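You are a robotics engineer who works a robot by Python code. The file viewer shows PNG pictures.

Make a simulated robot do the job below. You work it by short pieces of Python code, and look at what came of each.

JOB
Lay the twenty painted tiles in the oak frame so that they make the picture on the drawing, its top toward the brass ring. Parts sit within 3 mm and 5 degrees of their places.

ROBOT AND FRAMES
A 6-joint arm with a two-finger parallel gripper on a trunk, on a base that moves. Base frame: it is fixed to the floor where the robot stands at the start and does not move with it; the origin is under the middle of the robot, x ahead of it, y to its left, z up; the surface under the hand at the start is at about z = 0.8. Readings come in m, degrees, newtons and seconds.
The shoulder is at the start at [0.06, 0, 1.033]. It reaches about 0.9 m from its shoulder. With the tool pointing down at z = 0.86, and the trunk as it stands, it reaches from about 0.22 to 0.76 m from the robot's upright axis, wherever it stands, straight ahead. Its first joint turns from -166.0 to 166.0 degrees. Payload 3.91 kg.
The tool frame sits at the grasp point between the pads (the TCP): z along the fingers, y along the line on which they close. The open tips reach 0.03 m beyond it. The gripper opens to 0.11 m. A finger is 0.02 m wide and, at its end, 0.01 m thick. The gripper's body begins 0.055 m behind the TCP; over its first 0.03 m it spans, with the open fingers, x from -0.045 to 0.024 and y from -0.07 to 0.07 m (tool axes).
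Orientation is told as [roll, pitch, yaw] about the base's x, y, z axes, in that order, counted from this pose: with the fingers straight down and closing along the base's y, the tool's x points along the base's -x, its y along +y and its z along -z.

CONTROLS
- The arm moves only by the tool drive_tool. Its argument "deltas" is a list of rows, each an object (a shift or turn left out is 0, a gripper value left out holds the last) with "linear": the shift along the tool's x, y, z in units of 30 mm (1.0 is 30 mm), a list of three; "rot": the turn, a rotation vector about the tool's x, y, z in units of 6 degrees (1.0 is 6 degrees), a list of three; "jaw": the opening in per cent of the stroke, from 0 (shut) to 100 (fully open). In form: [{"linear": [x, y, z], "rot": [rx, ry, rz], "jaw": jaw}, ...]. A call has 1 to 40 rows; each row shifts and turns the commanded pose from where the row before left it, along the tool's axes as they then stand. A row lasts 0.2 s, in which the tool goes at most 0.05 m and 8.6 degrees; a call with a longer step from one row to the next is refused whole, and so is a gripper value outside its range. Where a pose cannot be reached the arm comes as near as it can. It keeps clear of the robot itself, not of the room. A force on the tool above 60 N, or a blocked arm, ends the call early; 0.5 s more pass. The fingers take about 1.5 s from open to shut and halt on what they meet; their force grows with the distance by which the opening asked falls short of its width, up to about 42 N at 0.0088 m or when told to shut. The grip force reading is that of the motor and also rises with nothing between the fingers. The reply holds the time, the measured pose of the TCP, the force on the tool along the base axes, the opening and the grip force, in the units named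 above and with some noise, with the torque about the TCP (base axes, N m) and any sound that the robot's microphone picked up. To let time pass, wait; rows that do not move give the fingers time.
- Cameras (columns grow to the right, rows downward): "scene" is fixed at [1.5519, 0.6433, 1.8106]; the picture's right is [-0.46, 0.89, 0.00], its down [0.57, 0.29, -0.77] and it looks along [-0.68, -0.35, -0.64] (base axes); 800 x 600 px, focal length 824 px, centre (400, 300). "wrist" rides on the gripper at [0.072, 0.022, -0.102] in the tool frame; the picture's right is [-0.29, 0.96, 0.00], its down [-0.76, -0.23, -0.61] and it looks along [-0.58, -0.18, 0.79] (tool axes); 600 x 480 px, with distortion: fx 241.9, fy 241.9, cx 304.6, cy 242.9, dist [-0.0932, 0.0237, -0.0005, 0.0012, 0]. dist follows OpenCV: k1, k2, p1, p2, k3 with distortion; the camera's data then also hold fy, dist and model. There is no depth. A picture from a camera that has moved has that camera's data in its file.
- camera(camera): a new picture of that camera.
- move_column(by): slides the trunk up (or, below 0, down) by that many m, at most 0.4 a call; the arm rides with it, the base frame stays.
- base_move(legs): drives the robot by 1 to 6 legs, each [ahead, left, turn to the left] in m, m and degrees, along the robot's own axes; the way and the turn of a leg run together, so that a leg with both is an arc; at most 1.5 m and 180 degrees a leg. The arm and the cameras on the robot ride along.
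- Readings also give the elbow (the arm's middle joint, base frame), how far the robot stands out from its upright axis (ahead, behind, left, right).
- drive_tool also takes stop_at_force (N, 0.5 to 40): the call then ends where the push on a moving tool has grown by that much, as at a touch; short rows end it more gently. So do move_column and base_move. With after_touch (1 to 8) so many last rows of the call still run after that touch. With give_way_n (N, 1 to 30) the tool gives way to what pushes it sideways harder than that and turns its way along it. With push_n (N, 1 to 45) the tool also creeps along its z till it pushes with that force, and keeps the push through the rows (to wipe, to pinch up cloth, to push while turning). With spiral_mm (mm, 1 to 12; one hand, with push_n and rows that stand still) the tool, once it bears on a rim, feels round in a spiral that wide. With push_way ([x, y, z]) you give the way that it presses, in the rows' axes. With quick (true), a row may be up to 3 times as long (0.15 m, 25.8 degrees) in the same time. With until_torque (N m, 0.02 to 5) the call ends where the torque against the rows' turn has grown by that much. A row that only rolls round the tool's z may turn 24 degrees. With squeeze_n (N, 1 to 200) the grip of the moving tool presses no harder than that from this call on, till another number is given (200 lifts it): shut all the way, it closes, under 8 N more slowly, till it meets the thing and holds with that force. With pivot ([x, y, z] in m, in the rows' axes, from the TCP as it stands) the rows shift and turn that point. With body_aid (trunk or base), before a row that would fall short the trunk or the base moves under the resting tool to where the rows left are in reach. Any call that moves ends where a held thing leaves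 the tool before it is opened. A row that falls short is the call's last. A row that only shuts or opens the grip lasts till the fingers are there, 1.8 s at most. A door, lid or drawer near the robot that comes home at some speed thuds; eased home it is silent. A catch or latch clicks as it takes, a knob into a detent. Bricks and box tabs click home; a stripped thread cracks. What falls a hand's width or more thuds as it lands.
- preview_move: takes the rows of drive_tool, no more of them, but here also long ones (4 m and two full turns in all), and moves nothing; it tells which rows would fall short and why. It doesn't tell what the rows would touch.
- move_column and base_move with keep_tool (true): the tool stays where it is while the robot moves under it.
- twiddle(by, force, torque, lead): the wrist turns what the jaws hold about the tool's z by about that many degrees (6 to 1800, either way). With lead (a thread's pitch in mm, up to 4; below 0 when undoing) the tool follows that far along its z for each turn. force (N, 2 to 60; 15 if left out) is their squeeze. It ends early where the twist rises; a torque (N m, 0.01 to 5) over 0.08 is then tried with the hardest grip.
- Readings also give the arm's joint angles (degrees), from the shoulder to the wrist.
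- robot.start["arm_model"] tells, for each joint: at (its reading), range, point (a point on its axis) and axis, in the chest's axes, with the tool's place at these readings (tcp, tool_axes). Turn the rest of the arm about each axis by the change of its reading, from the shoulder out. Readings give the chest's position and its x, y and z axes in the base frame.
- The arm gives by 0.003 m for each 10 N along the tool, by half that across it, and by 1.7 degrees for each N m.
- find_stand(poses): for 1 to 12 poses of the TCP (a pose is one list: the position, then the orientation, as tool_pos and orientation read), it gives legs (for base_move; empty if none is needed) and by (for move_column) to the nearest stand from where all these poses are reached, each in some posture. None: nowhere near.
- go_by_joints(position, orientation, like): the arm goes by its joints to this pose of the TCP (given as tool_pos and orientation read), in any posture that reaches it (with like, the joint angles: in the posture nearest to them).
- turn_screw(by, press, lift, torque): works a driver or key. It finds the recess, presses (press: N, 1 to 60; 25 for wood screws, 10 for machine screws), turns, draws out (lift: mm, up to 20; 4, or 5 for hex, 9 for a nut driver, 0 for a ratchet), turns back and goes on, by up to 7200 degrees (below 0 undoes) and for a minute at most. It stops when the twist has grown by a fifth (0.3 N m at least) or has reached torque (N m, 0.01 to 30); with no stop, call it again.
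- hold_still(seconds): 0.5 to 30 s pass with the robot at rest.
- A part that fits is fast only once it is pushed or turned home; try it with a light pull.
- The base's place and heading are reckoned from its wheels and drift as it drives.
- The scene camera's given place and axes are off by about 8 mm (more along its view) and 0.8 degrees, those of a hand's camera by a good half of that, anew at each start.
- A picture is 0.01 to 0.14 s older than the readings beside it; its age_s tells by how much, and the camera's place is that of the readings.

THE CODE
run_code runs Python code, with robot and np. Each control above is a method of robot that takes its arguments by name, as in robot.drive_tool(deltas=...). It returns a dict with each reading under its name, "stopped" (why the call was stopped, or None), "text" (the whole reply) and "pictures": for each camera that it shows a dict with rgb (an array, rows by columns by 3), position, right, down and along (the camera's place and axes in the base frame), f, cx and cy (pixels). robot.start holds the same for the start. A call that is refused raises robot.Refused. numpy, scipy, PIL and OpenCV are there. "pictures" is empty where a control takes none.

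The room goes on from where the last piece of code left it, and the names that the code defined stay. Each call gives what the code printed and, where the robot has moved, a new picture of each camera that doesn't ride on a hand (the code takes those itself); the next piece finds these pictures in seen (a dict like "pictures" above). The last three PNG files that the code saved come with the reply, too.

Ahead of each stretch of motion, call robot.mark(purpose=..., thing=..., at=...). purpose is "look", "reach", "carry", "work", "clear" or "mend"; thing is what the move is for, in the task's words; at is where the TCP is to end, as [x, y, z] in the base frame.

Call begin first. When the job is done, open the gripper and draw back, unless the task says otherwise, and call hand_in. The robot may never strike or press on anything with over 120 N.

Request:
begin()

```text
The code runs in /workdir/runs/start0.
t: 0.0
tool_pos: [0.2694, -0.2124, 1.0543]
orientation: [0.0, 0.0, 0.0]
contact_force: [-0.6, -0.4, 0.6]
moment: [0.0, 0.02, 0.03]
width: 0.1101
gripper_force: 0.1
joint angles: [45.4, 3.2, 0.0, 105.9, 0.0, 70.9, -45.5]
elbow: [0.055, 0.0077, 1.3976]
trunk travel left (down, up): [-0.473, 0.117]
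robot x, y, heading: [-0.0045, -0.0008, -0.0]
stands out: [0.324, 0.296, 0.296, 0.296]
chest position: [-0.0001, 0.0003, 1.0324]
chest axes: [[1.0, 0.0, 0.0], [0.0, 1.0, -0.0001], [0.0, 0.0001, 1.0]]
at 0 s; pictures: scene
```

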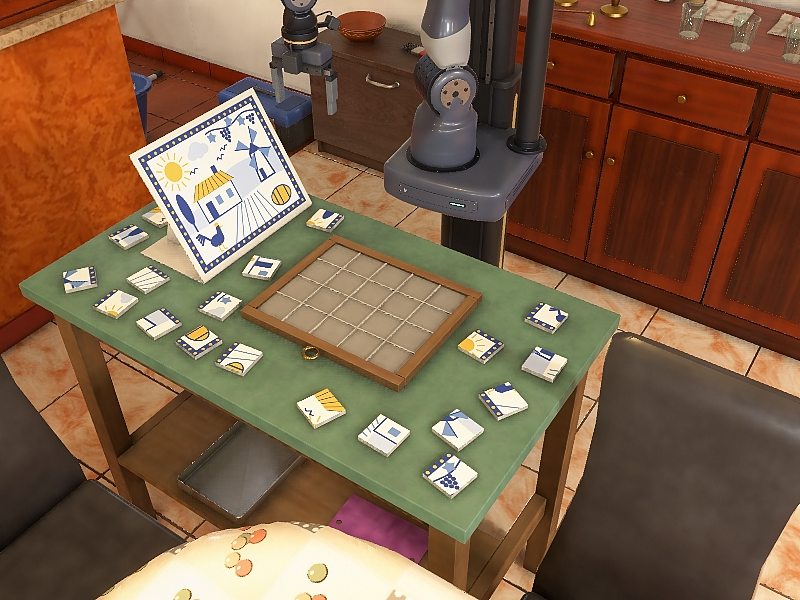

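```python
import cv2, os, json
from PIL import Image
print(os.getcwd())
def brief(d):
    for k,v in d.items():
        if k=='pictures':
            for c,p in v.items():
                print(c,{kk:(vv if kk!='rgb' else vv.shape) for kk,vv in p.items()})
        else: print(k,v)
brief(robot.start)
s=robot.camera(camera='scene'); w=robot.camera(camera='wrist')
brief(w)
S0=s['pictures']['scene']; W0=w['pictures']['wrist']
Image.fromarray(S0['rgb']).crop((0,60,400,400)).resize((1600,1360),Image.LANCZOS).save('a.png')
Image.fromarray(S0['rgb']).crop((220,200,640,540)).resize((1680,1360),Image.LANCZOS).save('b.png')
Image.fromarray(W0['rgb']).resize((1200,960),Image.LANCZOS).save('w.png')
```

```text
/workdir/runs/start0
stopped None
text t: 0.0
tool_pos: [0.2694, -0.2124, 1.0543]
orientation: [0.0, 0.0, 0.0]
contact_force: [-0.6, -0.4, 0.6]
moment: [0.0, 0.02, 0.03]
width: 0.1101
gripper_force: 0.1
joint angles: [45.4, 3.2, 0.0, 105.9, 0.0, 70.9, -45.5]
elbow: [0.055, 0.0077, 1.3976]
trunk travel left (down, up): [-0.473, 0.117]
robot x, y, heading: [-0.0045, -0.0008, -0.0]
stands out: [0.324, 0.296, 0.296, 0.296]
chest position: [-0.0001, 0.0003, 1.0324]
chest axes: [[1.0, 0.0, 0.0], [0.0, 1.0, -0.0001], [0.0, 0.0001, 1.0]]
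t 0.0
tool_pos [0.2694, -0.2124, 1.0543]
orientation [0.0, 0.0, 0.0]
contact_force [-0.6, -0.4, 0.6]
moment [0.0, 0.02, 0.03]
width 0.1101
gripper_force 0.1
joint angles [45.4, 3.2, 0.0, 105.9, 0.0, 70.9, -45.5]
elbow [0.055, 0.0077, 1.3976]
trunk travel left (down, up) [-0.473, 0.117]
robot x, y, heading [-0.0045, -0.0008, -0.0]
stands out [0.324, 0.296, 0.296, 0.296]
chest position [-0.0001, 0.0003, 1.0324]
chest axes [[1.0, 0.0, 0.0], [0.0, 1.0, -0.0001], [0.0, 0.0001, 1.0]]
scene {'position': array([1.5519, 0.6433, 1.8106]), 'right': array([-0.4555,  0.8902,  0.    ]), 'down': array([ 0.5724,  0.2929, -0.7659]), 'along': array([-0.6818, -0.3489, -0.6429]), 'f': 824.2, 'cx': 400.0, 'cy': 300.0, 'age_s': 0.037, 'rgb': (600, 800, 3)}
wrist {'position': array([ 0.1974, -0.1902,  1.1573]), 'right': array([2.900e-01, 9.571e-01, 2.000e-04]), 'down': array([ 0.7594, -0.2301,  0.6085]), 'along': array([ 0.5824, -0.1763, -0.7936]), 'f': 241.9, 'cx': 304.6, 'cy': 242.9, 'fy': 241.9, 'dist': array([-0.0932,  0.0237, -0.0005,  0.0012,  0.    ]), 'model': 'radial', 'age_s': 0.044, 'rgb': (480, 600, 3)}
arm_model {'at': [45.44, 3.22, 0.0, 105.87, 0.01, 70.91, -45.46], 'range': [[-164.0, 164.0], [-84.0, 118.0], [0.0, 0.0], [2.0, 152.0], [-164.0, 164.0], [-115.0, 115.0], [-172.0, 172.0]], 'point': [[0.06, -0.0001, -0.1655], [0.06, -0.0001, 0.0002], [0.0643, -0.0045, 0.1092], [0.0533, 0.0066, 0.3653], [0.1177, -0.0588, 0.3017], [0.2692, -0.2126, 0.227], [0.2692, -0.2126, 0.157]], 'axis': [[0.0, 0.0001, -1.0], [0.7125, 0.7017, 0.0001], [0.0, 0.0, 0.0], [0.7125, 0.7017, 0.0001], [0.6631, -0.6733, -0.3272], [0.7125, 0.7016, 0.0002], [0.0001, 0.0002, -1.0]], 'slides': [False, False, False, False, False, False, False], 'tcp': [0.2692, -0.2126, 0.022], 'tool_axes': [[-1.0, -0.0003, -0.0001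], [-0.0003, 1.0, 0.0002], [0.0001, 0.0002, -1.0]]}
stopped None
text taken
taken 
wrist {'position': array([ 0.1974, -0.1902,  1.1573]), 'right': array([2.900e-01, 9.571e-01, 2.000e-04]), 'down': array([ 0.7594, -0.2301,  0.6085]), 'along': array([ 0.5824, -0.1763, -0.7936]), 'f': 241.9, 'cx': 304.6, 'cy': 242.9, 'fy': 241.9, 'dist': array([-0.0932,  0.0237, -0.0005,  0.0012,  0.    ]), 'model': 'radial', 'age_s': 0.044, 'rgb': (480, 600, 3)}
at 0 s; pictures: a.png, b.png, w.png
```

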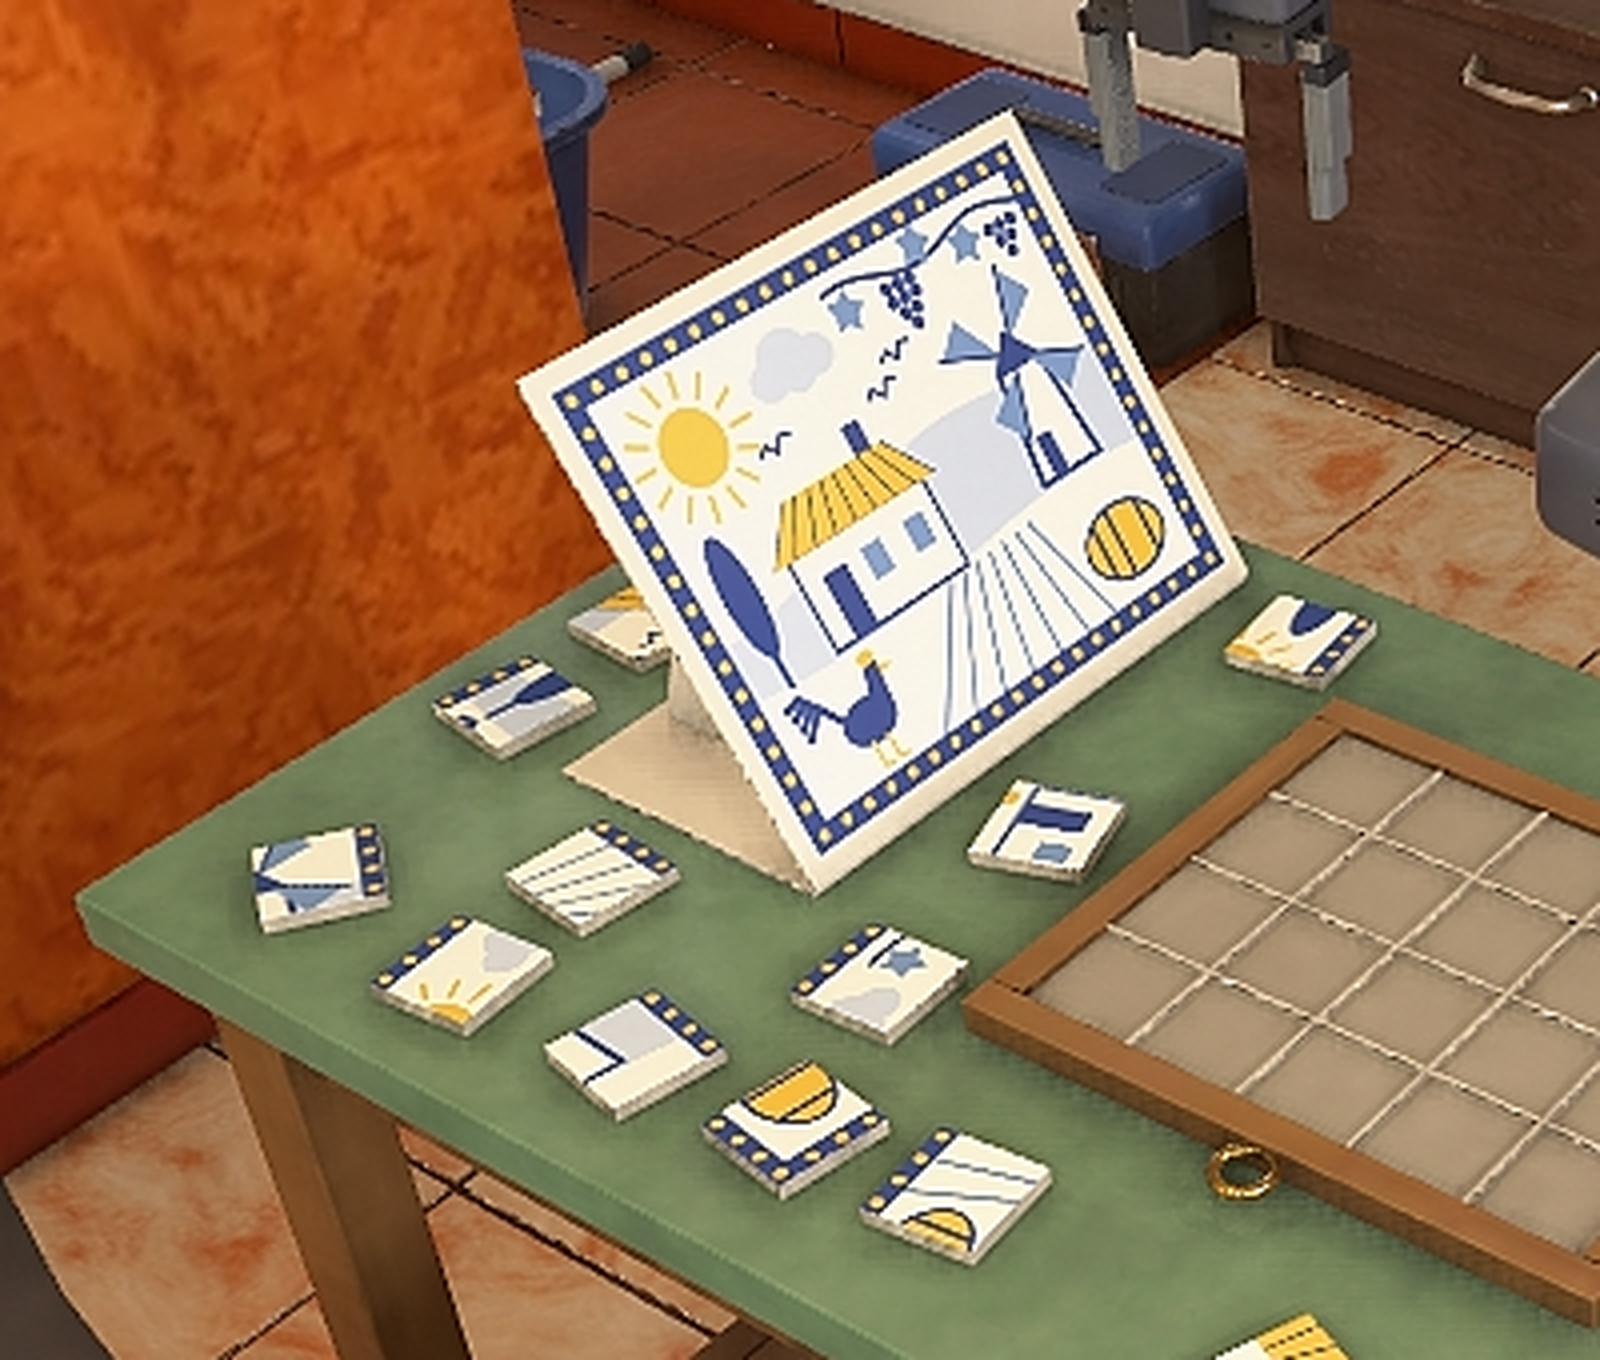

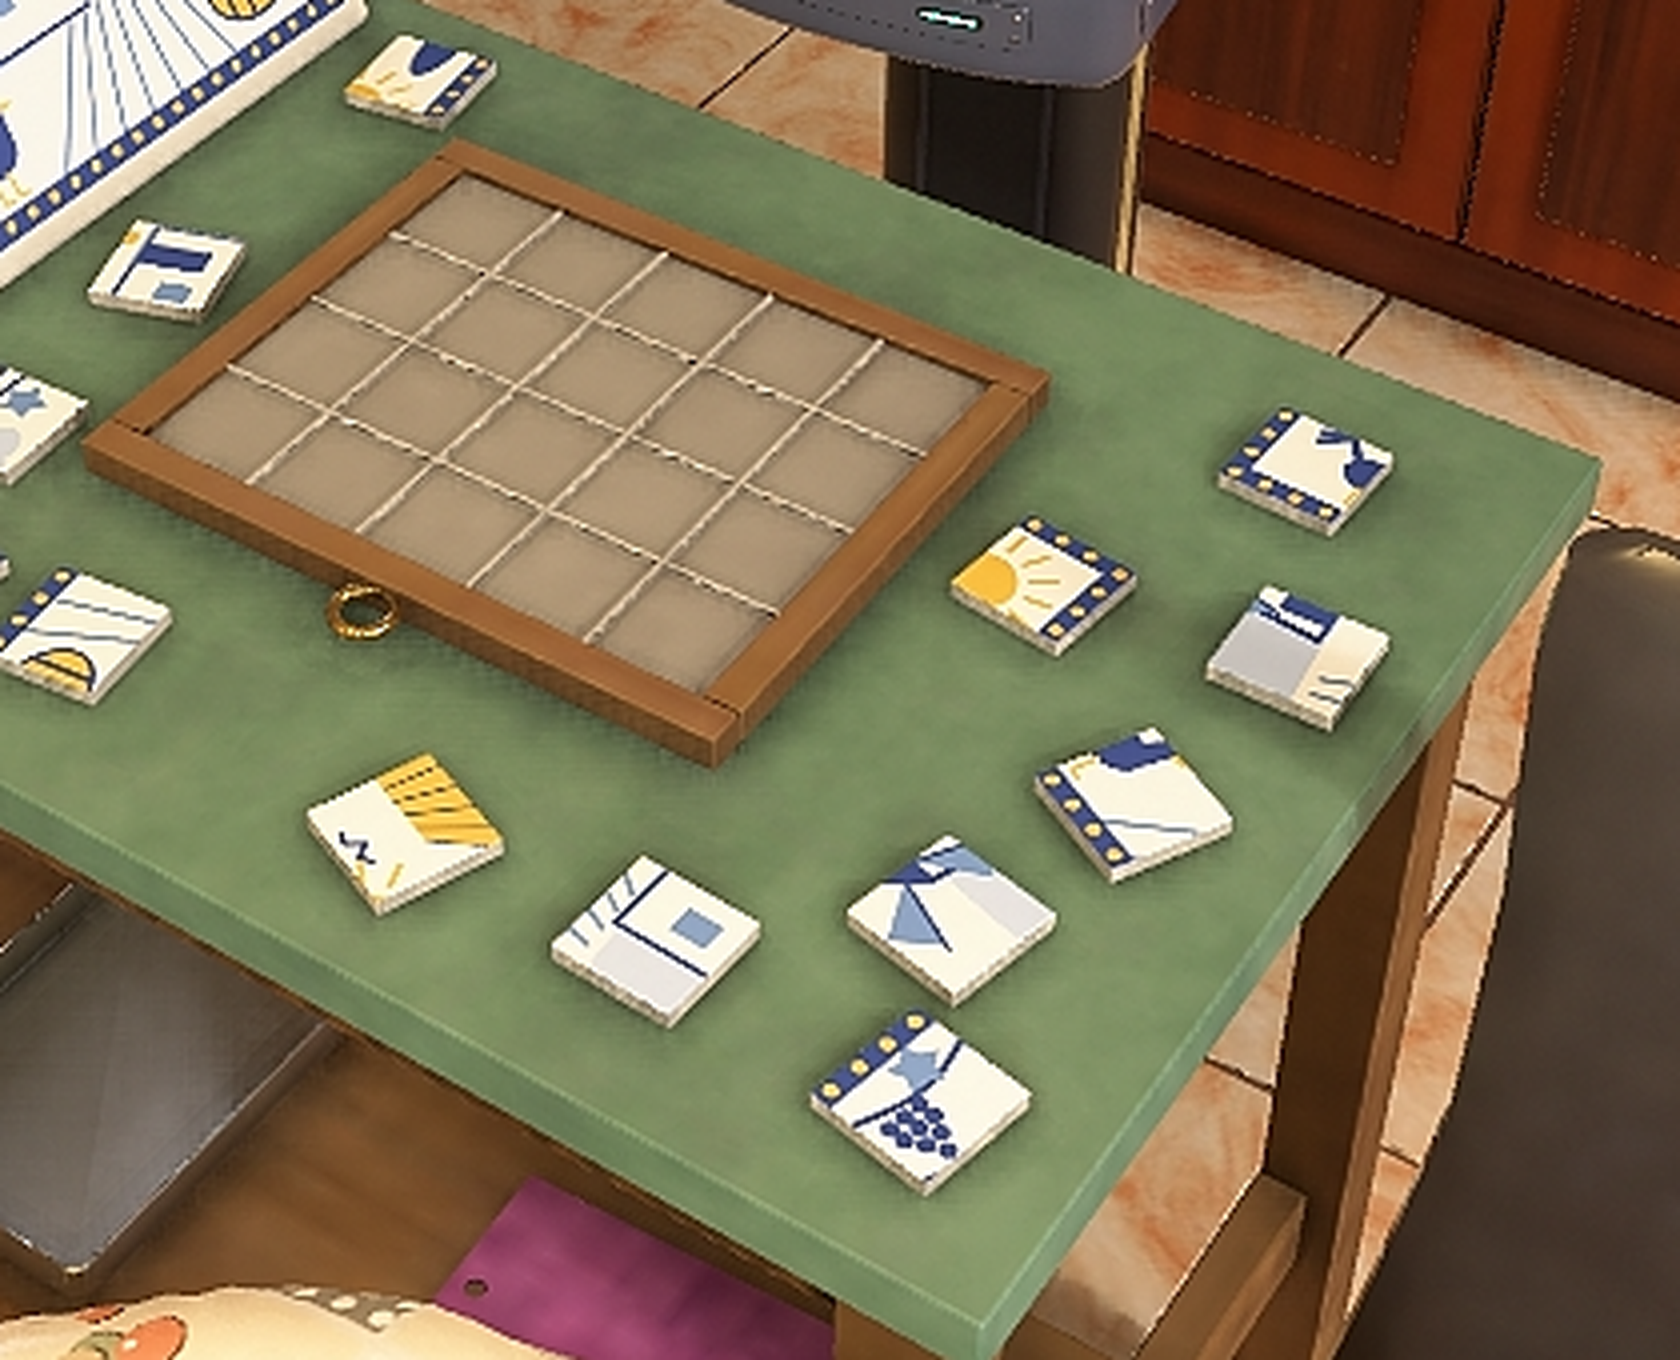

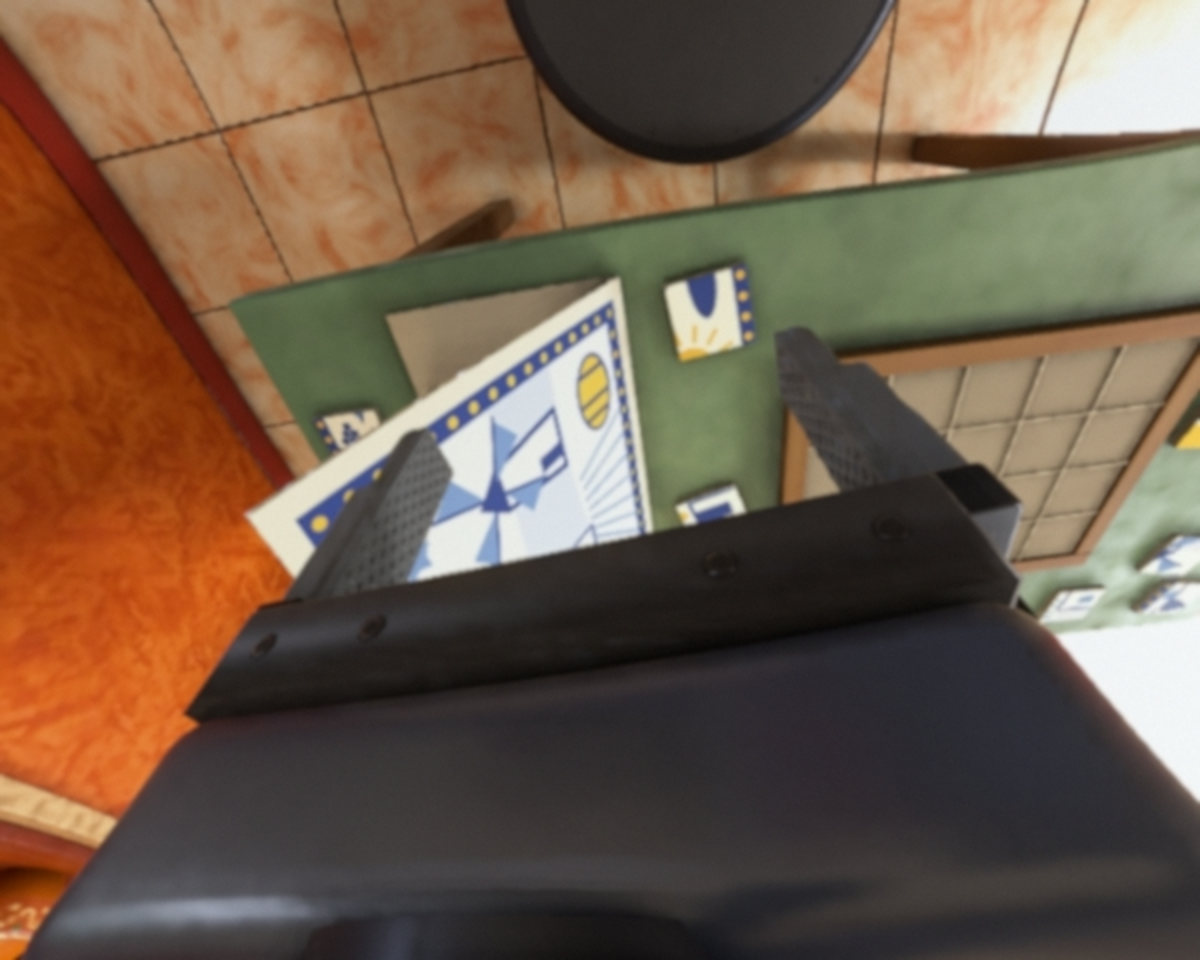

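```python
from scipy.spatial.transform import Rotation as Rot
from scipy.optimize import least_squares
def avgpic(cam,n=8):
    ps=[robot.camera(camera=cam)['pictures'][cam] for _ in range(n)]
    p=dict(ps[-1]); p['rgb']=np.mean([q['rgb'].astype(np.float32) for q in ps],0)
    return p
SA=avgpic('scene',10); WA=avgpic('wrist',6)
def camR(p): return np.array([p['right'],p['down'],p['along']],float)
def proj(p,X):
    X=np.asarray(X,float); c=(X-np.asarray(p['position']))@camR(p).T
    x=c[...,0]/c[...,2]; y=c[...,1]/c[...,2]
    if 'dist' in p and p['dist'] is not None:
        k1,k2,p1,p2,k3=p['dist']; r2=x*x+y*y; g=1+k1*r2+k2*r2*r2+k3*r2**3
        x,y=x*g+2*p1*x*y+p2*(r2+2*x*x), y*g+p1*(r2+2*y*y)+2*p2*x*y
    return np.stack([p['f']*x+p['cx'],p.get('fy',p['f'])*y+p['cy']],-1)
def ray(p,uv):
    uv=np.asarray(uv,float); xd=(uv[...,0]-p['cx'])/p['f']; yd=(uv[...,1]-p['cy'])/p.get('fy',p['f'])
    x,y=xd.copy(),yd.copy()
    if 'dist' in p and p['dist'] is not None:
        k1,k2,p1,p2,k3=p['dist']
        for _ in range(30):
            r2=x*x+y*y; g=1+k1*r2+k2*r2*r2+k3*r2**3
            x,y=(xd-2*p1*x*y-p2*(r2+2*x*x))/g,(yd-p1*(r2+2*y*y)-2*p2*x*y)/g
    return np.stack([x,y,np.ones_like(x)],-1)@np.linalg.inv(camR(p)).T
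def hit(p,uv,z):
    d=ray(p,uv); o=np.asarray(p['position']); t=(z-o[2])/d[...,2]
    return o+d*t[...,None]
def ortho(p,x0,x1,y0,y1,z,res=0.0005):
    # picture: up = +x, right = -y
    xs=np.arange(x1,x0,-res); ys=np.arange(y1,y0,-res)
    X,Y=np.meshgrid(xs,ys,indexing='ij')
    uv=proj(p,np.stack([X,Y,np.full_like(X,z)],-1)).astype(np.float32)
    return np.clip(cv2.remap(p['rgb'].astype(np.float32),uv[...,0],uv[...,1],cv2.INTER_CUBIC),0,255).astype(np.uint8)
for uv in [(19,285),(619,316),(466,534),(240,310),(333,235),(482,293),(404,379),(204,283),(312,204)]:
    print(uv,hit(SA,uv,0.8).round(4))
o=ortho(SA,0.2,0.85,-0.6,0.55,0.808,0.0006)
Image.fromarray(o).save('o.png')
src=np.float32([[552,396],[1006,137],[1229,560],[821,857]])/4+np.float32([0,60])-0.375
dst=np.float32([[50,50],[1050,50],[1050,850],[50,850]])
H=cv2.getPerspectiveTransform(src,dst)
D=np.clip(cv2.warpPerspective(SA['rgb'],H,(1100,900),flags=cv2.INTER_CUBIC),0,255).astype(np.uint8)
DRAW=D.copy()
for i in range(6): cv2.line(D,(50+200*i,50),(50+200*i,850),(255,0,0),1)
for j in range(5): cv2.line(D,(50,50+200*j),(1050,50+200*j),(255,0,0),1)
Image.fromarray(D).save('d.png')
```

```text
(19, 285) [ 0.7781 -0.5869  0.8   ]
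(619, 316) [0.3356 0.4795 0.8   ]
(466, 534) [0.8991 0.4149 0.8   ]
(240, 310) [ 0.6433 -0.1595  0.8   ]
(333, 235) [ 0.3551 -0.1275  0.8   ]
(482, 293) [0.3896 0.226  0.8   ]
(404, 379) [0.6643 0.1968 0.8   ]
(204, 283) [ 0.6088 -0.2697  0.8   ]
(312, 204) [ 0.2747 -0.2291  0.8   ]
at 0 s; pictures: o.png, d.png
```

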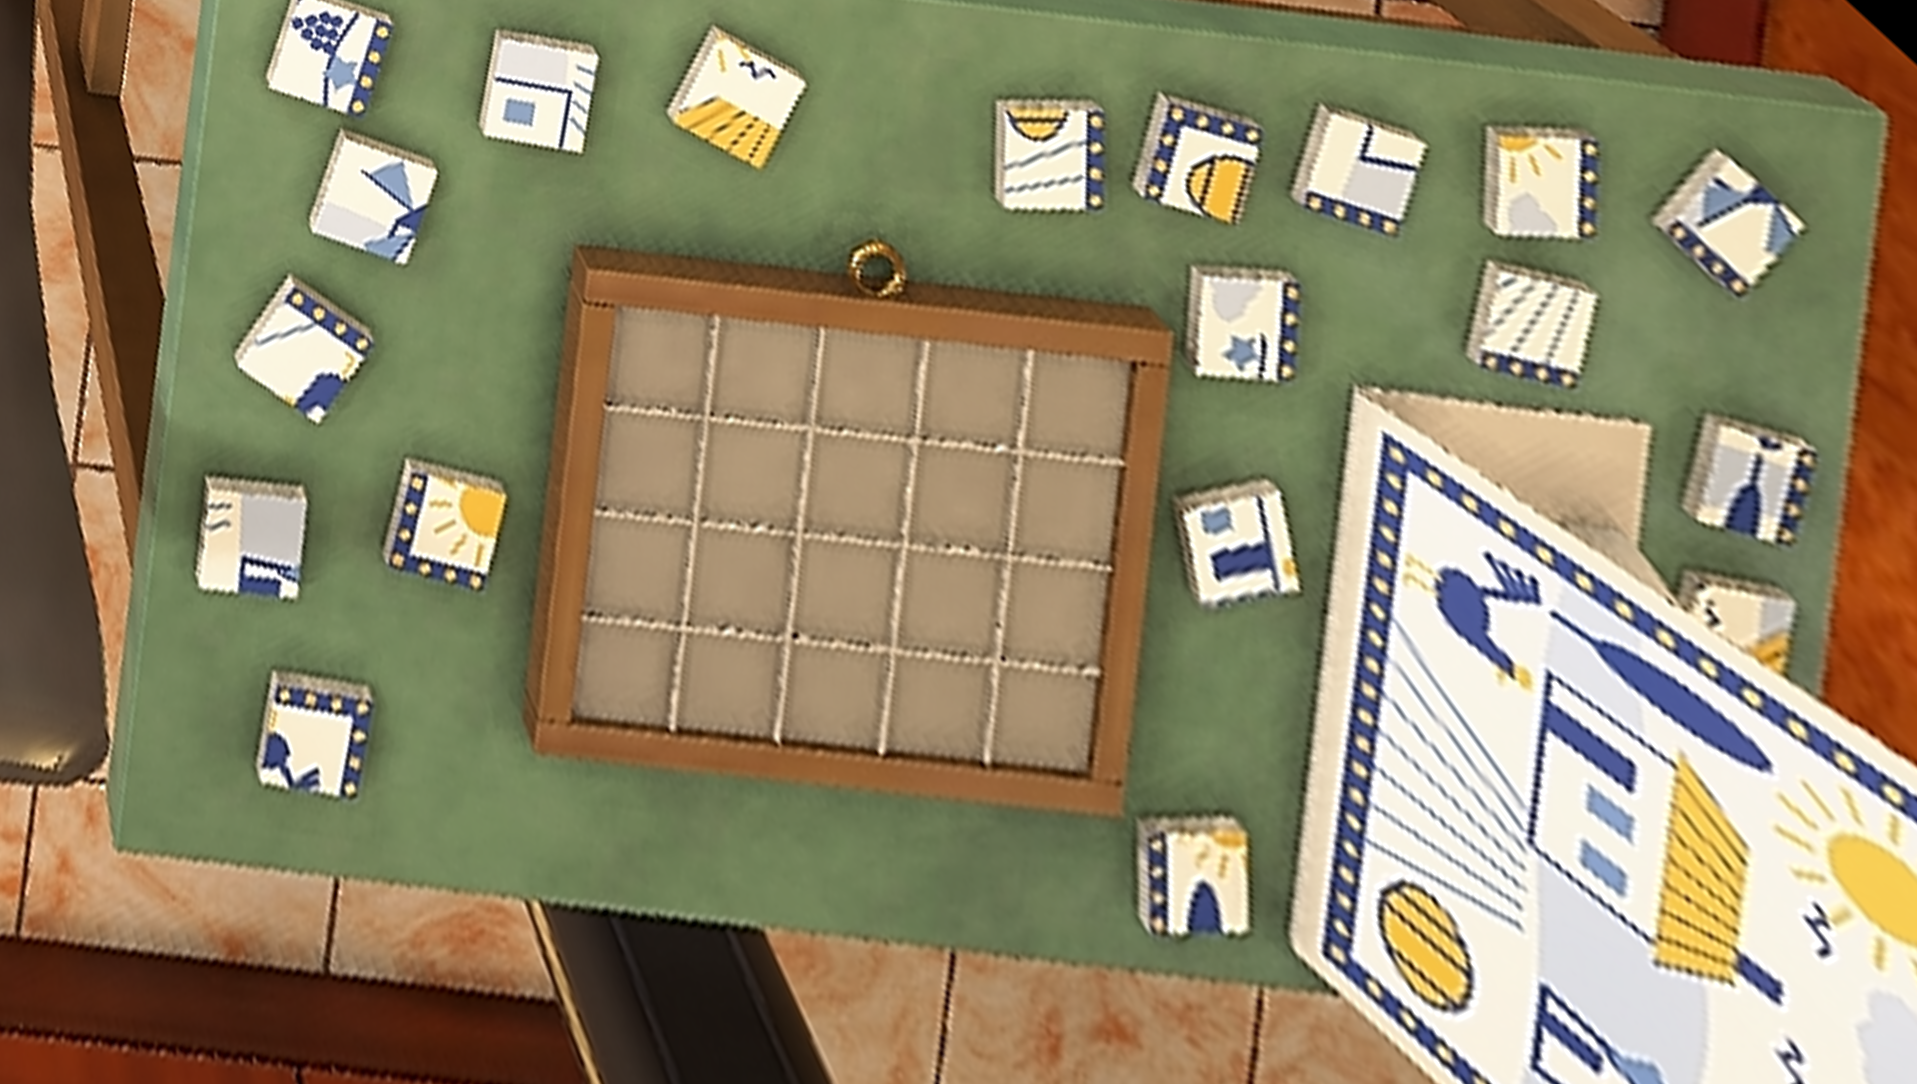

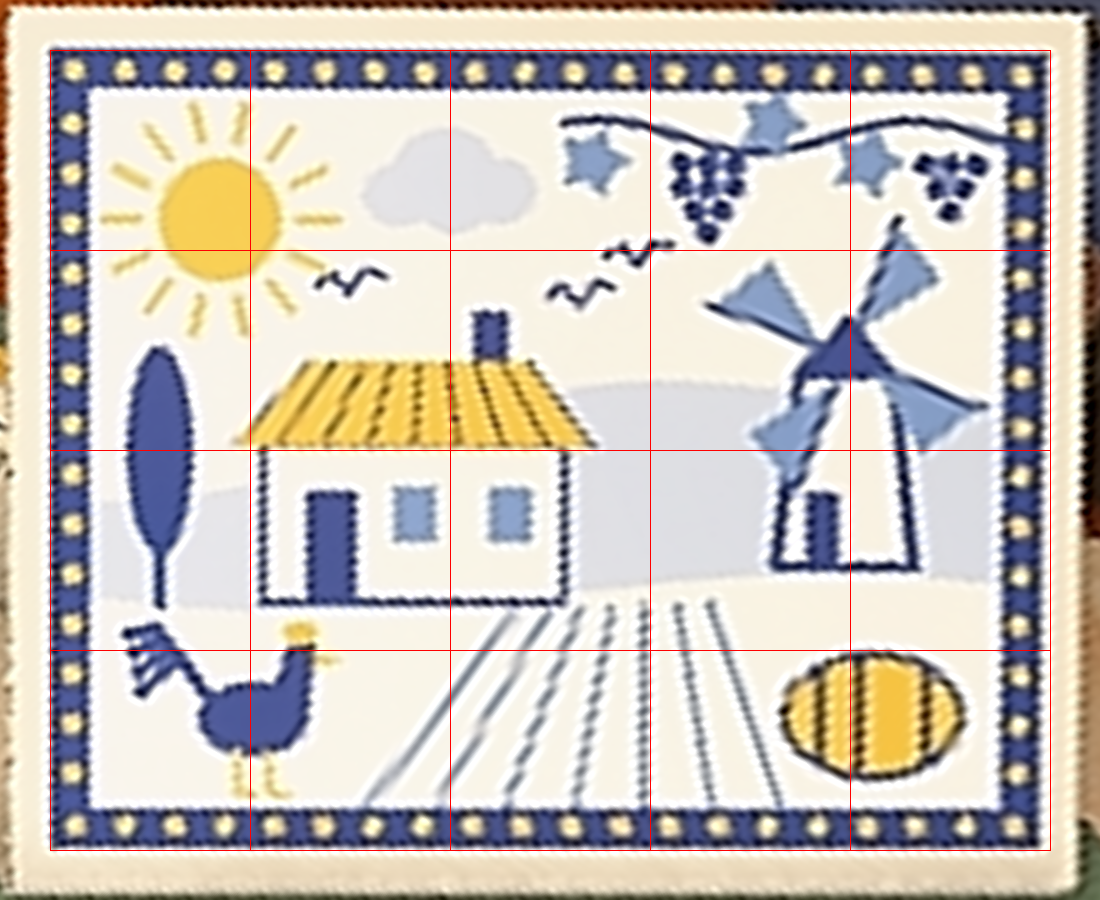

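```python
def crop(p,box,k,name,grid=10):
    x0,y0,x1,y1=box
    im=np.clip(p['rgb'],0,255).astype(np.uint8)[y0:y1,x0:x1]
    im=cv2.resize(im,None,fx=k,fy=k,interpolation=cv2.INTER_CUBIC)
    if grid:
        for u in range((x0+grid-1)//grid*grid,x1,grid):
            c=int((u-x0+0.5)*k); cv2.line(im,(c,0),(c,8),(255,0,0),1); cv2.putText(im,str(u),(c-12,20),0,0.4,(255,0,0),1)
        for v in range((y0+grid-1)//grid*grid,y1,grid):
            c=int((v-y0+0.5)*k); cv2.line(im,(0,c),(8,c),(255,0,0),1); cv2.putText(im,str(v),(10,c+4),0,0.4,(255,0,0),1)
    Image.fromarray(im).save(name); return im
g=dict(SA); g['rgb']=255*(SA['rgb']/255)**0.6
crop(g,(0,280,640,600),3,'a.png',20)
crop(g,(240,0,600,300),4,'b.png',20)
g=dict(WA); g['rgb']=255*(WA['rgb']/255)**0.7
crop(g,(100,0,600,320),3,'c.png',20)
print('legs',hit(WA,(253,103),0),hit(WA,(458,75),0))
for z in (0.1,0.2,0.3,0.4):
    print('base',z,[hit(WA,uv,z).round(3) for uv in [(255,5),(300,65),(350,81),(400,62),(445,5)]])
print('edge',[hit(WA,uv,0.8).round(3) for uv in [(115,152),(300,113),(450,90),(598,70)]])
print(robot.find_stand(poses=[[0.82,0.35,0.835,0,0,0],[0.72,-0.49,0.835,0,0,0],[0.33,-0.17,0.835,0,0,0],[0.4,0.1,0.85,0,0,0]]))
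print(robot.find_stand(poses=[[0.82,0.35,0.835,0,0,0],[0.4,-0.1,0.85,0,0,0],[0.6,-0.1,0.85,0,0,0]]))
print(robot.find_stand(poses=[[0.72,-0.49,0.835,0,0,0],[0.75,-0.08,0.835,0,0,0],[0.4,0.2,0.85,0,0,0],[0.62,0.15,0.85,0,0,0]]))
```

```text
legs [ 0.26112534 -0.44042139  0.        ] [0.3962833  0.40858515 0.        ]
base 0.1 [array([-0.016, -0.297,  0.1  ]), array([ 0.19 , -0.206,  0.1  ]), array([ 0.292, -0.042,  0.1  ]), array([0.281, 0.146, 0.1  ]), array([0.161, 0.304, 0.1  ])]
base 0.2 [array([ 0.004, -0.287,  0.2  ]), array([ 0.191, -0.204,  0.2  ]), array([ 0.283, -0.056,  0.2  ]), array([0.273, 0.114, 0.2  ]), array([0.164, 0.257, 0.2  ])]
base 0.3 [array([ 0.024, -0.277,  0.3  ]), array([ 0.191, -0.203,  0.3  ]), array([ 0.274, -0.07 ,  0.3  ]), array([0.265, 0.082, 0.3  ]), array([0.168, 0.21 , 0.3  ])]
base 0.4 [array([ 0.045, -0.266,  0.4  ]), array([ 0.192, -0.201,  0.4  ]), array([ 0.265, -0.084,  0.4  ]), array([0.257, 0.051, 0.4  ]), array([0.171, 0.164, 0.4  ])]
edge [array([ 0.209, -0.496,  0.8  ]), array([ 0.247, -0.212,  0.8  ]), array([ 0.274, -0.015,  0.8  ]), array([0.303, 0.167, 0.8  ])]
{'stopped': None, 'text': 'legs: None\nby: None', 'legs': None, 'by': None, 'pictures': {}}
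{'stopped': None, 'text': 'legs: [[0.3, 0.075, 0.0], [0.0, 0.0, 15.0]]\nby: 0.1', 'legs': [[0.3, 0.075, 0.0], [0.0, 0.0, 15.0]], 'by': 0.1, 'pictures': {}}
{'stopped': None, 'text': 'legs: [[0.3, -0.075, 0.0]]\nby: 0.1', 'legs': [[0.3, -0.075, 0.0]], 'by': 0.1, 'pictures': {}}
at 0 s; pictures: scene, a.png, b.png, c.png
```

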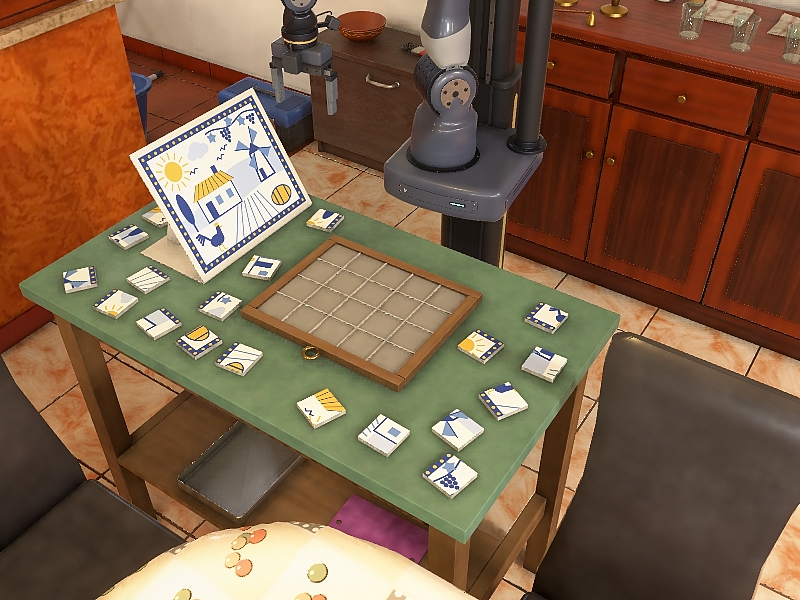

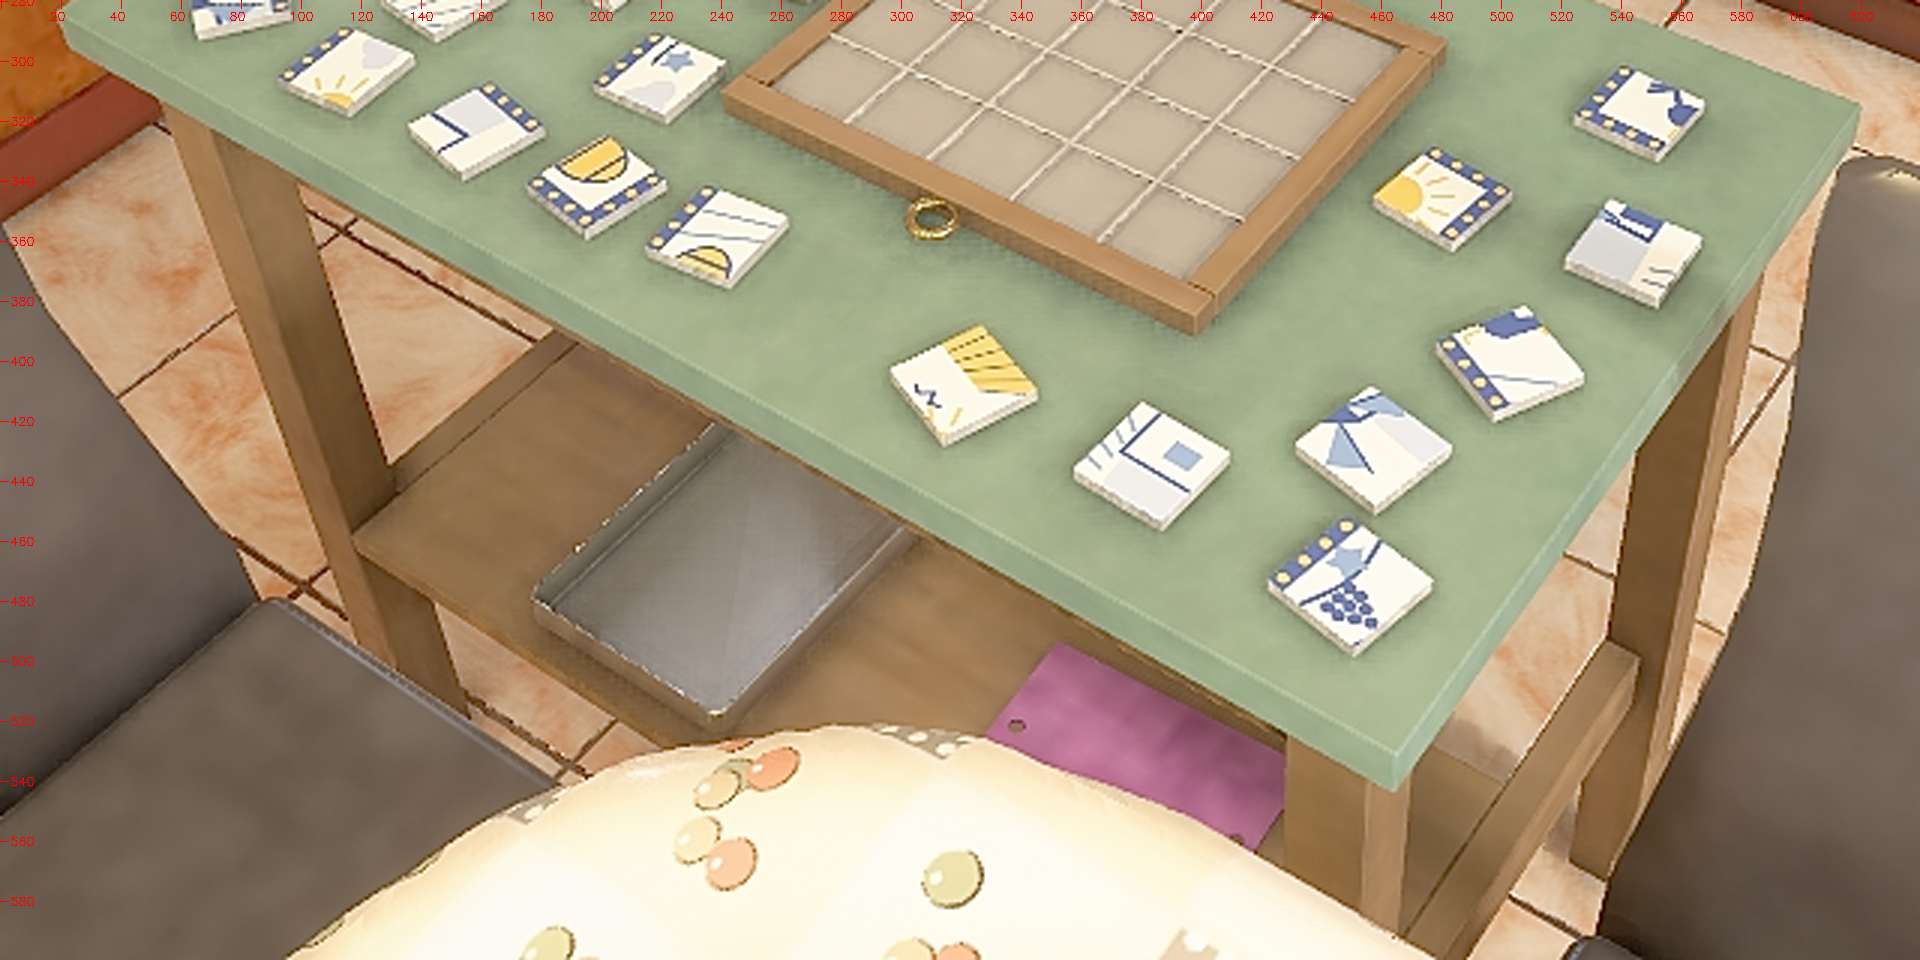

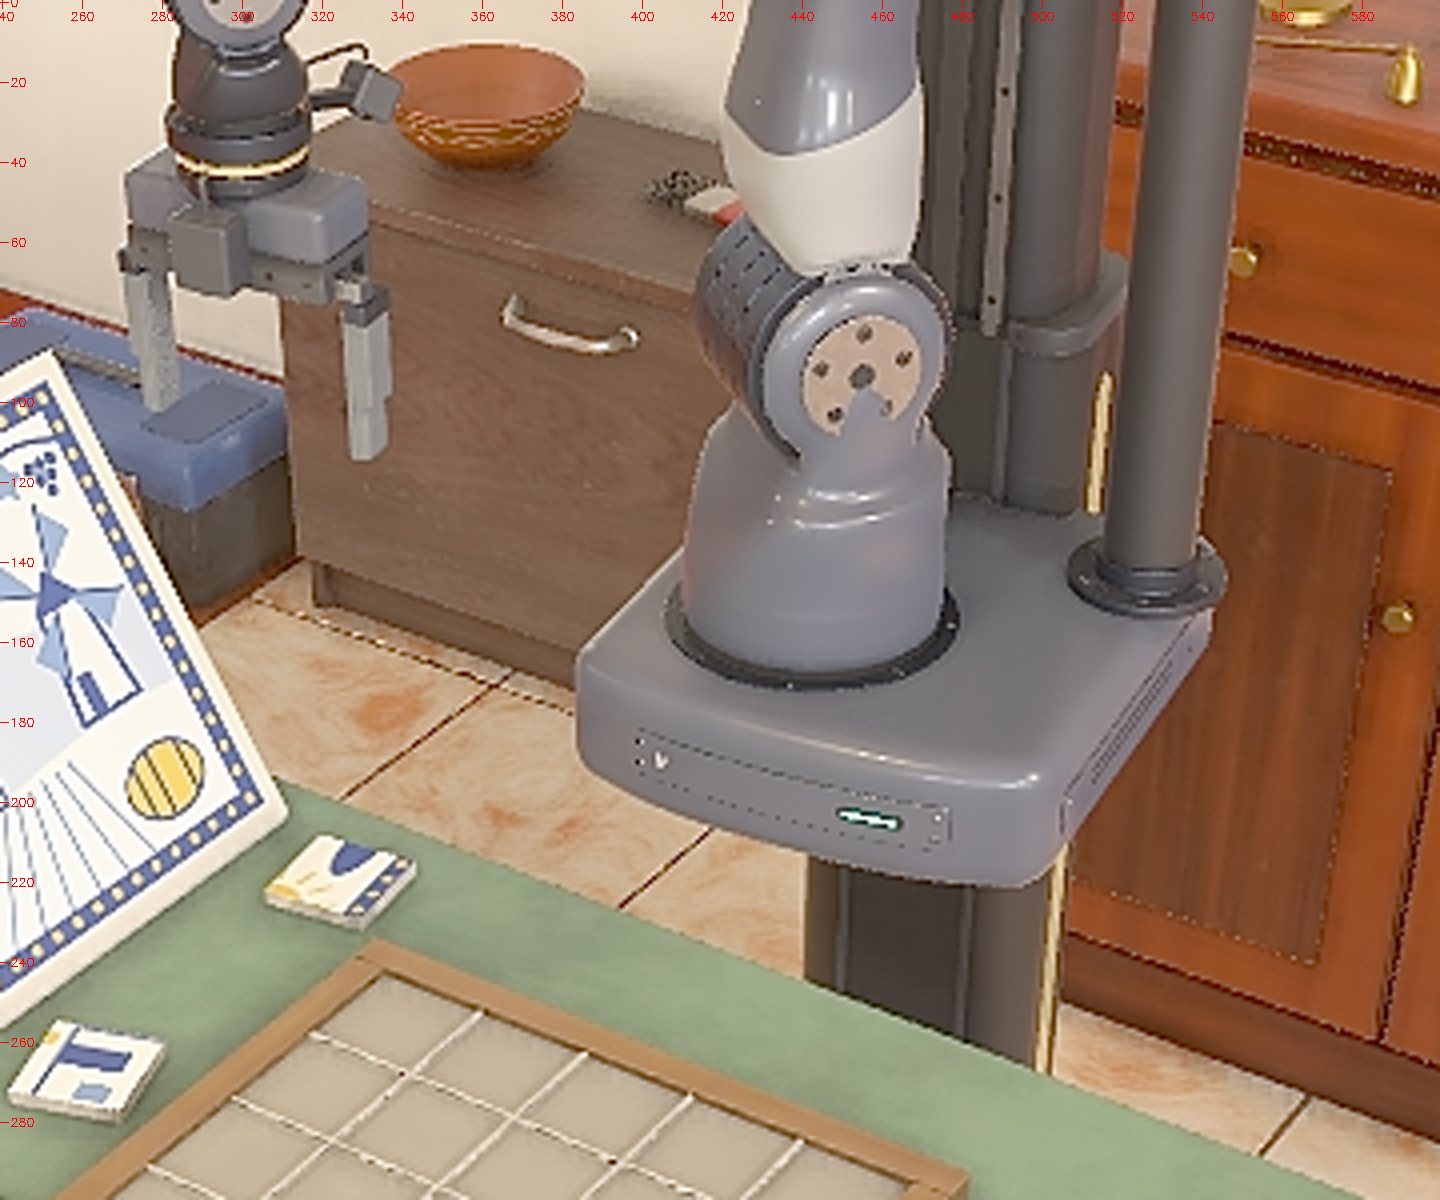

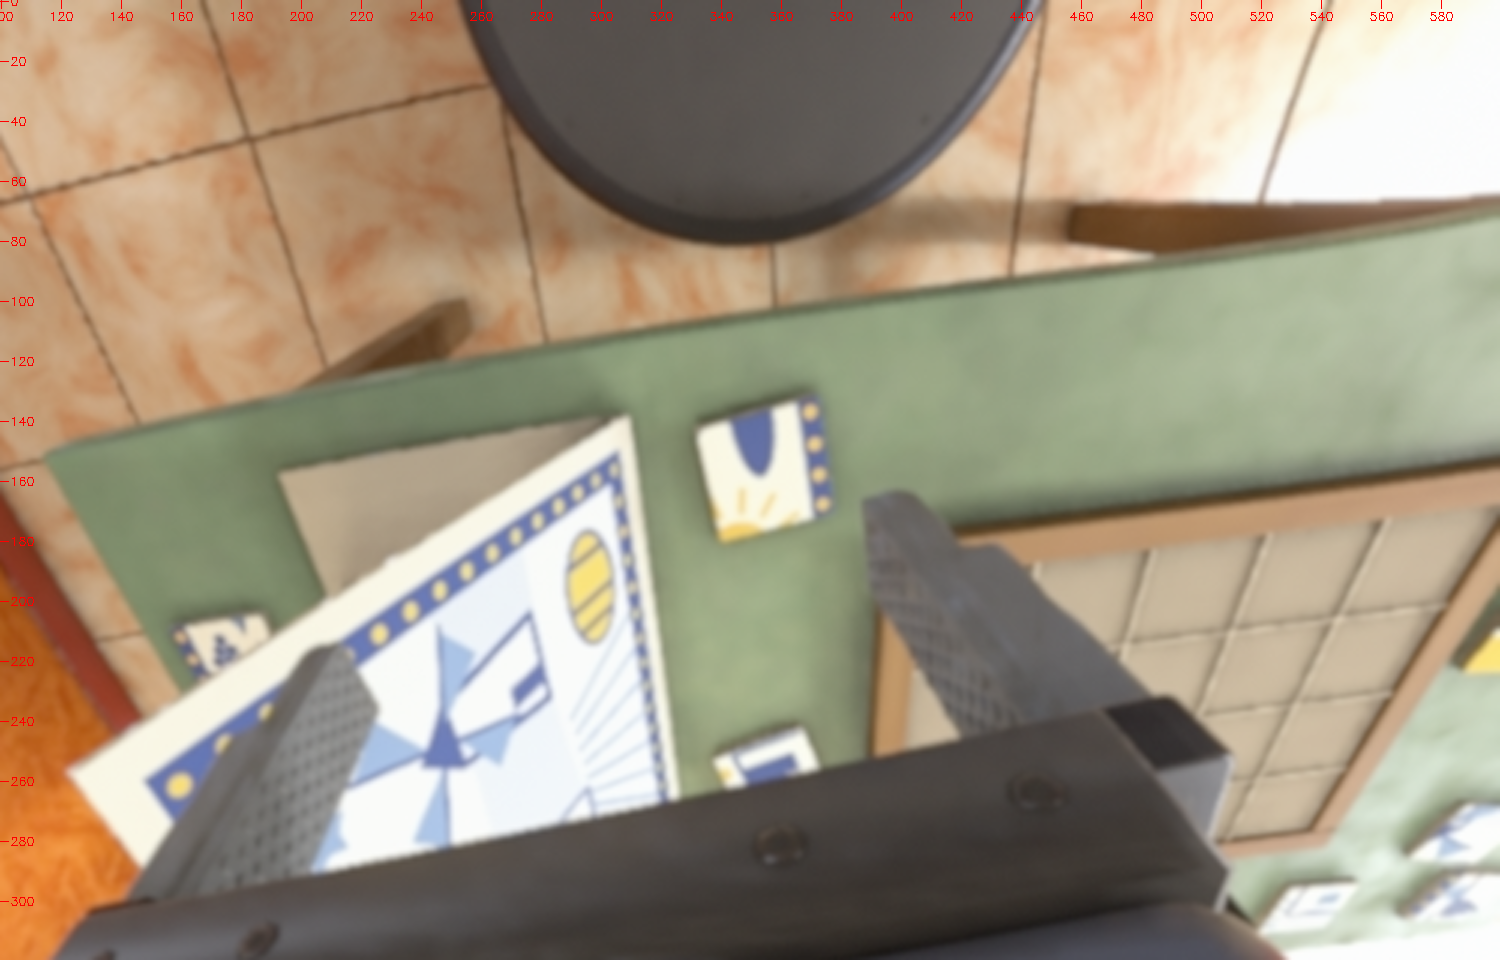

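```python
def tri(*obs):
    A=np.zeros((3,3));b=np.zeros(3)
    for p,uv in obs:
        d=ray(p,uv); d/=np.linalg.norm(d); M=np.eye(3)-np.outer(d,d); A+=M; b+=M@np.asarray(p['position'])
    X=np.linalg.solve(A,b)
    return X.round(4),[ (proj(p,X)-uv).round(1) for p,uv in obs]
print('draw TR',tri((SA,(252.5,87.3)),(WA,(121.5,256))))
print('draw BR',tri((SA,(311.5,203)),(WA,(309,138))))
print('tile corner',tri((SA,(322,208.3)),(WA,(332,142))))
print('tile corner',tri((SA,(343.5,215.5)),(WA,(373,131.5))))
print('tile corner',tri((SA,(330,228.5)),(WA,(376,171))))
print('tile corner',tri((SA,(305.5,222.5)),(WA,(339.5,181))))
print('cam in scene',proj(SA,WA['position']))
T=np.array(robot.start['tool_pos'])
for sy in (-1,1):
    for sx in (-1,1):
        X=T+[sx*0.01,sy*0.055,-0.03]; print(sx,sy,proj(SA,X).round(1),proj(WA,X).round(1), proj(SA,X+[0,sy*0.01,0]).round(1),proj(WA,X+[0,sy*0.01,0]).round(1))
# drawing plane by PnP
obj=np.float32([[0,0,0],[0.315,0,0],[0.315,0.252,0],[0,0.252,0]])
K=np.array([[SA['f'],0,400],[0,SA['f'],300],[0,0,1]])
ok,rv,tv=cv2.solvePnP(obj,src.astype(np.float32),K,None,flags=cv2.SOLVEPNP_IPPE)
Rm=cv2.Rodrigues(rv)[0]
def dw(P): return (Rm@np.array(P)+tv[:,0])@camR(SA)+SA['position']
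for P in [(-0.014,-0.014,0),(0.329,-0.014,0),(0.329,0.266,0),(-0.014,0.266,0)]: print(dw(P).round(3))
print('leg',hit(SA,(534,572),0))
for z in (0.2,0.25,0.3): print(z,hit(SA,(545,498),z).round(3),hit(SA,(470,530),z).round(3),hit(SA,(498,541),z).round(3),hit(SA,(118,459),z).round(3))
print('counter',hit(SA,(0,352),0),hit(SA,(52,322),0),hit(WA,(0,20),0),hit(WA,(140,243),0))
print('toolbox',hit(SA,(290,152),0),hit(SA,(312,138),0),'cab',hit(SA,(320,150),0),hit(SA,(384,177),0),hit(SA,(506,247),0),hit(SA,(800,360),0))
print('chest',[hit(SA,uv,0.867).round(3) for uv in [(384,164),(500,197),(543,153)]])
```

```text
draw TR (array([ 0.2639, -0.3563,  1.0368]), [array([2.6, 3.7]), array([-11.2,   8.2])])
draw BR (array([ 0.2836, -0.2154,  0.8109]), [array([3.4, 0.4]), array([-3.7,  4. ])])
tile corner (array([ 0.2956, -0.184 ,  0.8143]), [array([2.2, 0.2]), array([-2.5,  2.6])])
tile corner (array([ 0.2977, -0.1283,  0.8148]), [array([ 2.5, -0.2]), array([-3.,  3.])])
tile corner (array([ 0.3537, -0.1304,  0.8147]), [array([1.8, 0. ]), array([-2. ,  1.8])])
tile corner (array([ 0.356 , -0.1872,  0.8126]), [array([2.7, 0.4]), array([-2.8,  2.7])])
cam in scene [336.95776786  38.22009631]
-1 -1 [292.7 104.5] [218.7 218.2] [288.6 103.5] [205.5 222. ]
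1 -1 [287.4 108.5] [232.6 241.6] [283.3 107.5] [220.1 244.9]
-1 1 [338.6 115.9] [390.9 170.5] [342.9 117. ] [408.4 166. ]
1 1 [333.6 120.1] [393.8 200.5] [337.9 121.2] [410.  196.5]
[ 0.592 -0.412  1.038]
[ 0.252 -0.37   1.042]
[ 0.267 -0.23   0.8  ]
[ 0.607 -0.272  0.796]
leg [ 4.05780535e-01  4.26006085e-01 -2.22044605e-16]
0.2 [0.336 0.406 0.2  ] [0.498 0.283 0.2  ] [0.495 0.351 0.2  ] [ 0.705 -0.573  0.2  ]
0.25 [0.373 0.413 0.25 ] [0.53  0.294 0.25 ] [0.528 0.36  0.25 ] [ 0.732 -0.535  0.25 ]
0.3 [0.411 0.421 0.3  ] [0.563 0.306 0.3  ] [0.561 0.369 0.3  ] [ 0.758 -0.497  0.3  ]
counter [ 0.43973652 -1.35361876  0.        ] [ 0.25771112 -1.31333584  0.        ] [-0.27322888 -1.22738523  0.        ] [ 0.74701858 -1.44118965  0.        ]
toolbox [-1.04082854 -1.22038335  0.        ] [-1.18977329 -1.20053957  0.        ] cab [-1.11500295 -1.11331575  0.        ] [-1.0453705  -0.76035927  0.        ] [-0.81821554 -0.12889271  0.        ] [-6.79765895e-01  9.14025925e-01  2.22044605e-16]
chest [array([ 0.15 , -0.114,  0.867]), array([0.158, 0.165, 0.867]), array([-0.056,  0.184,  0.867])]
at 0 s; pictures: none, as the robot has not moved
```

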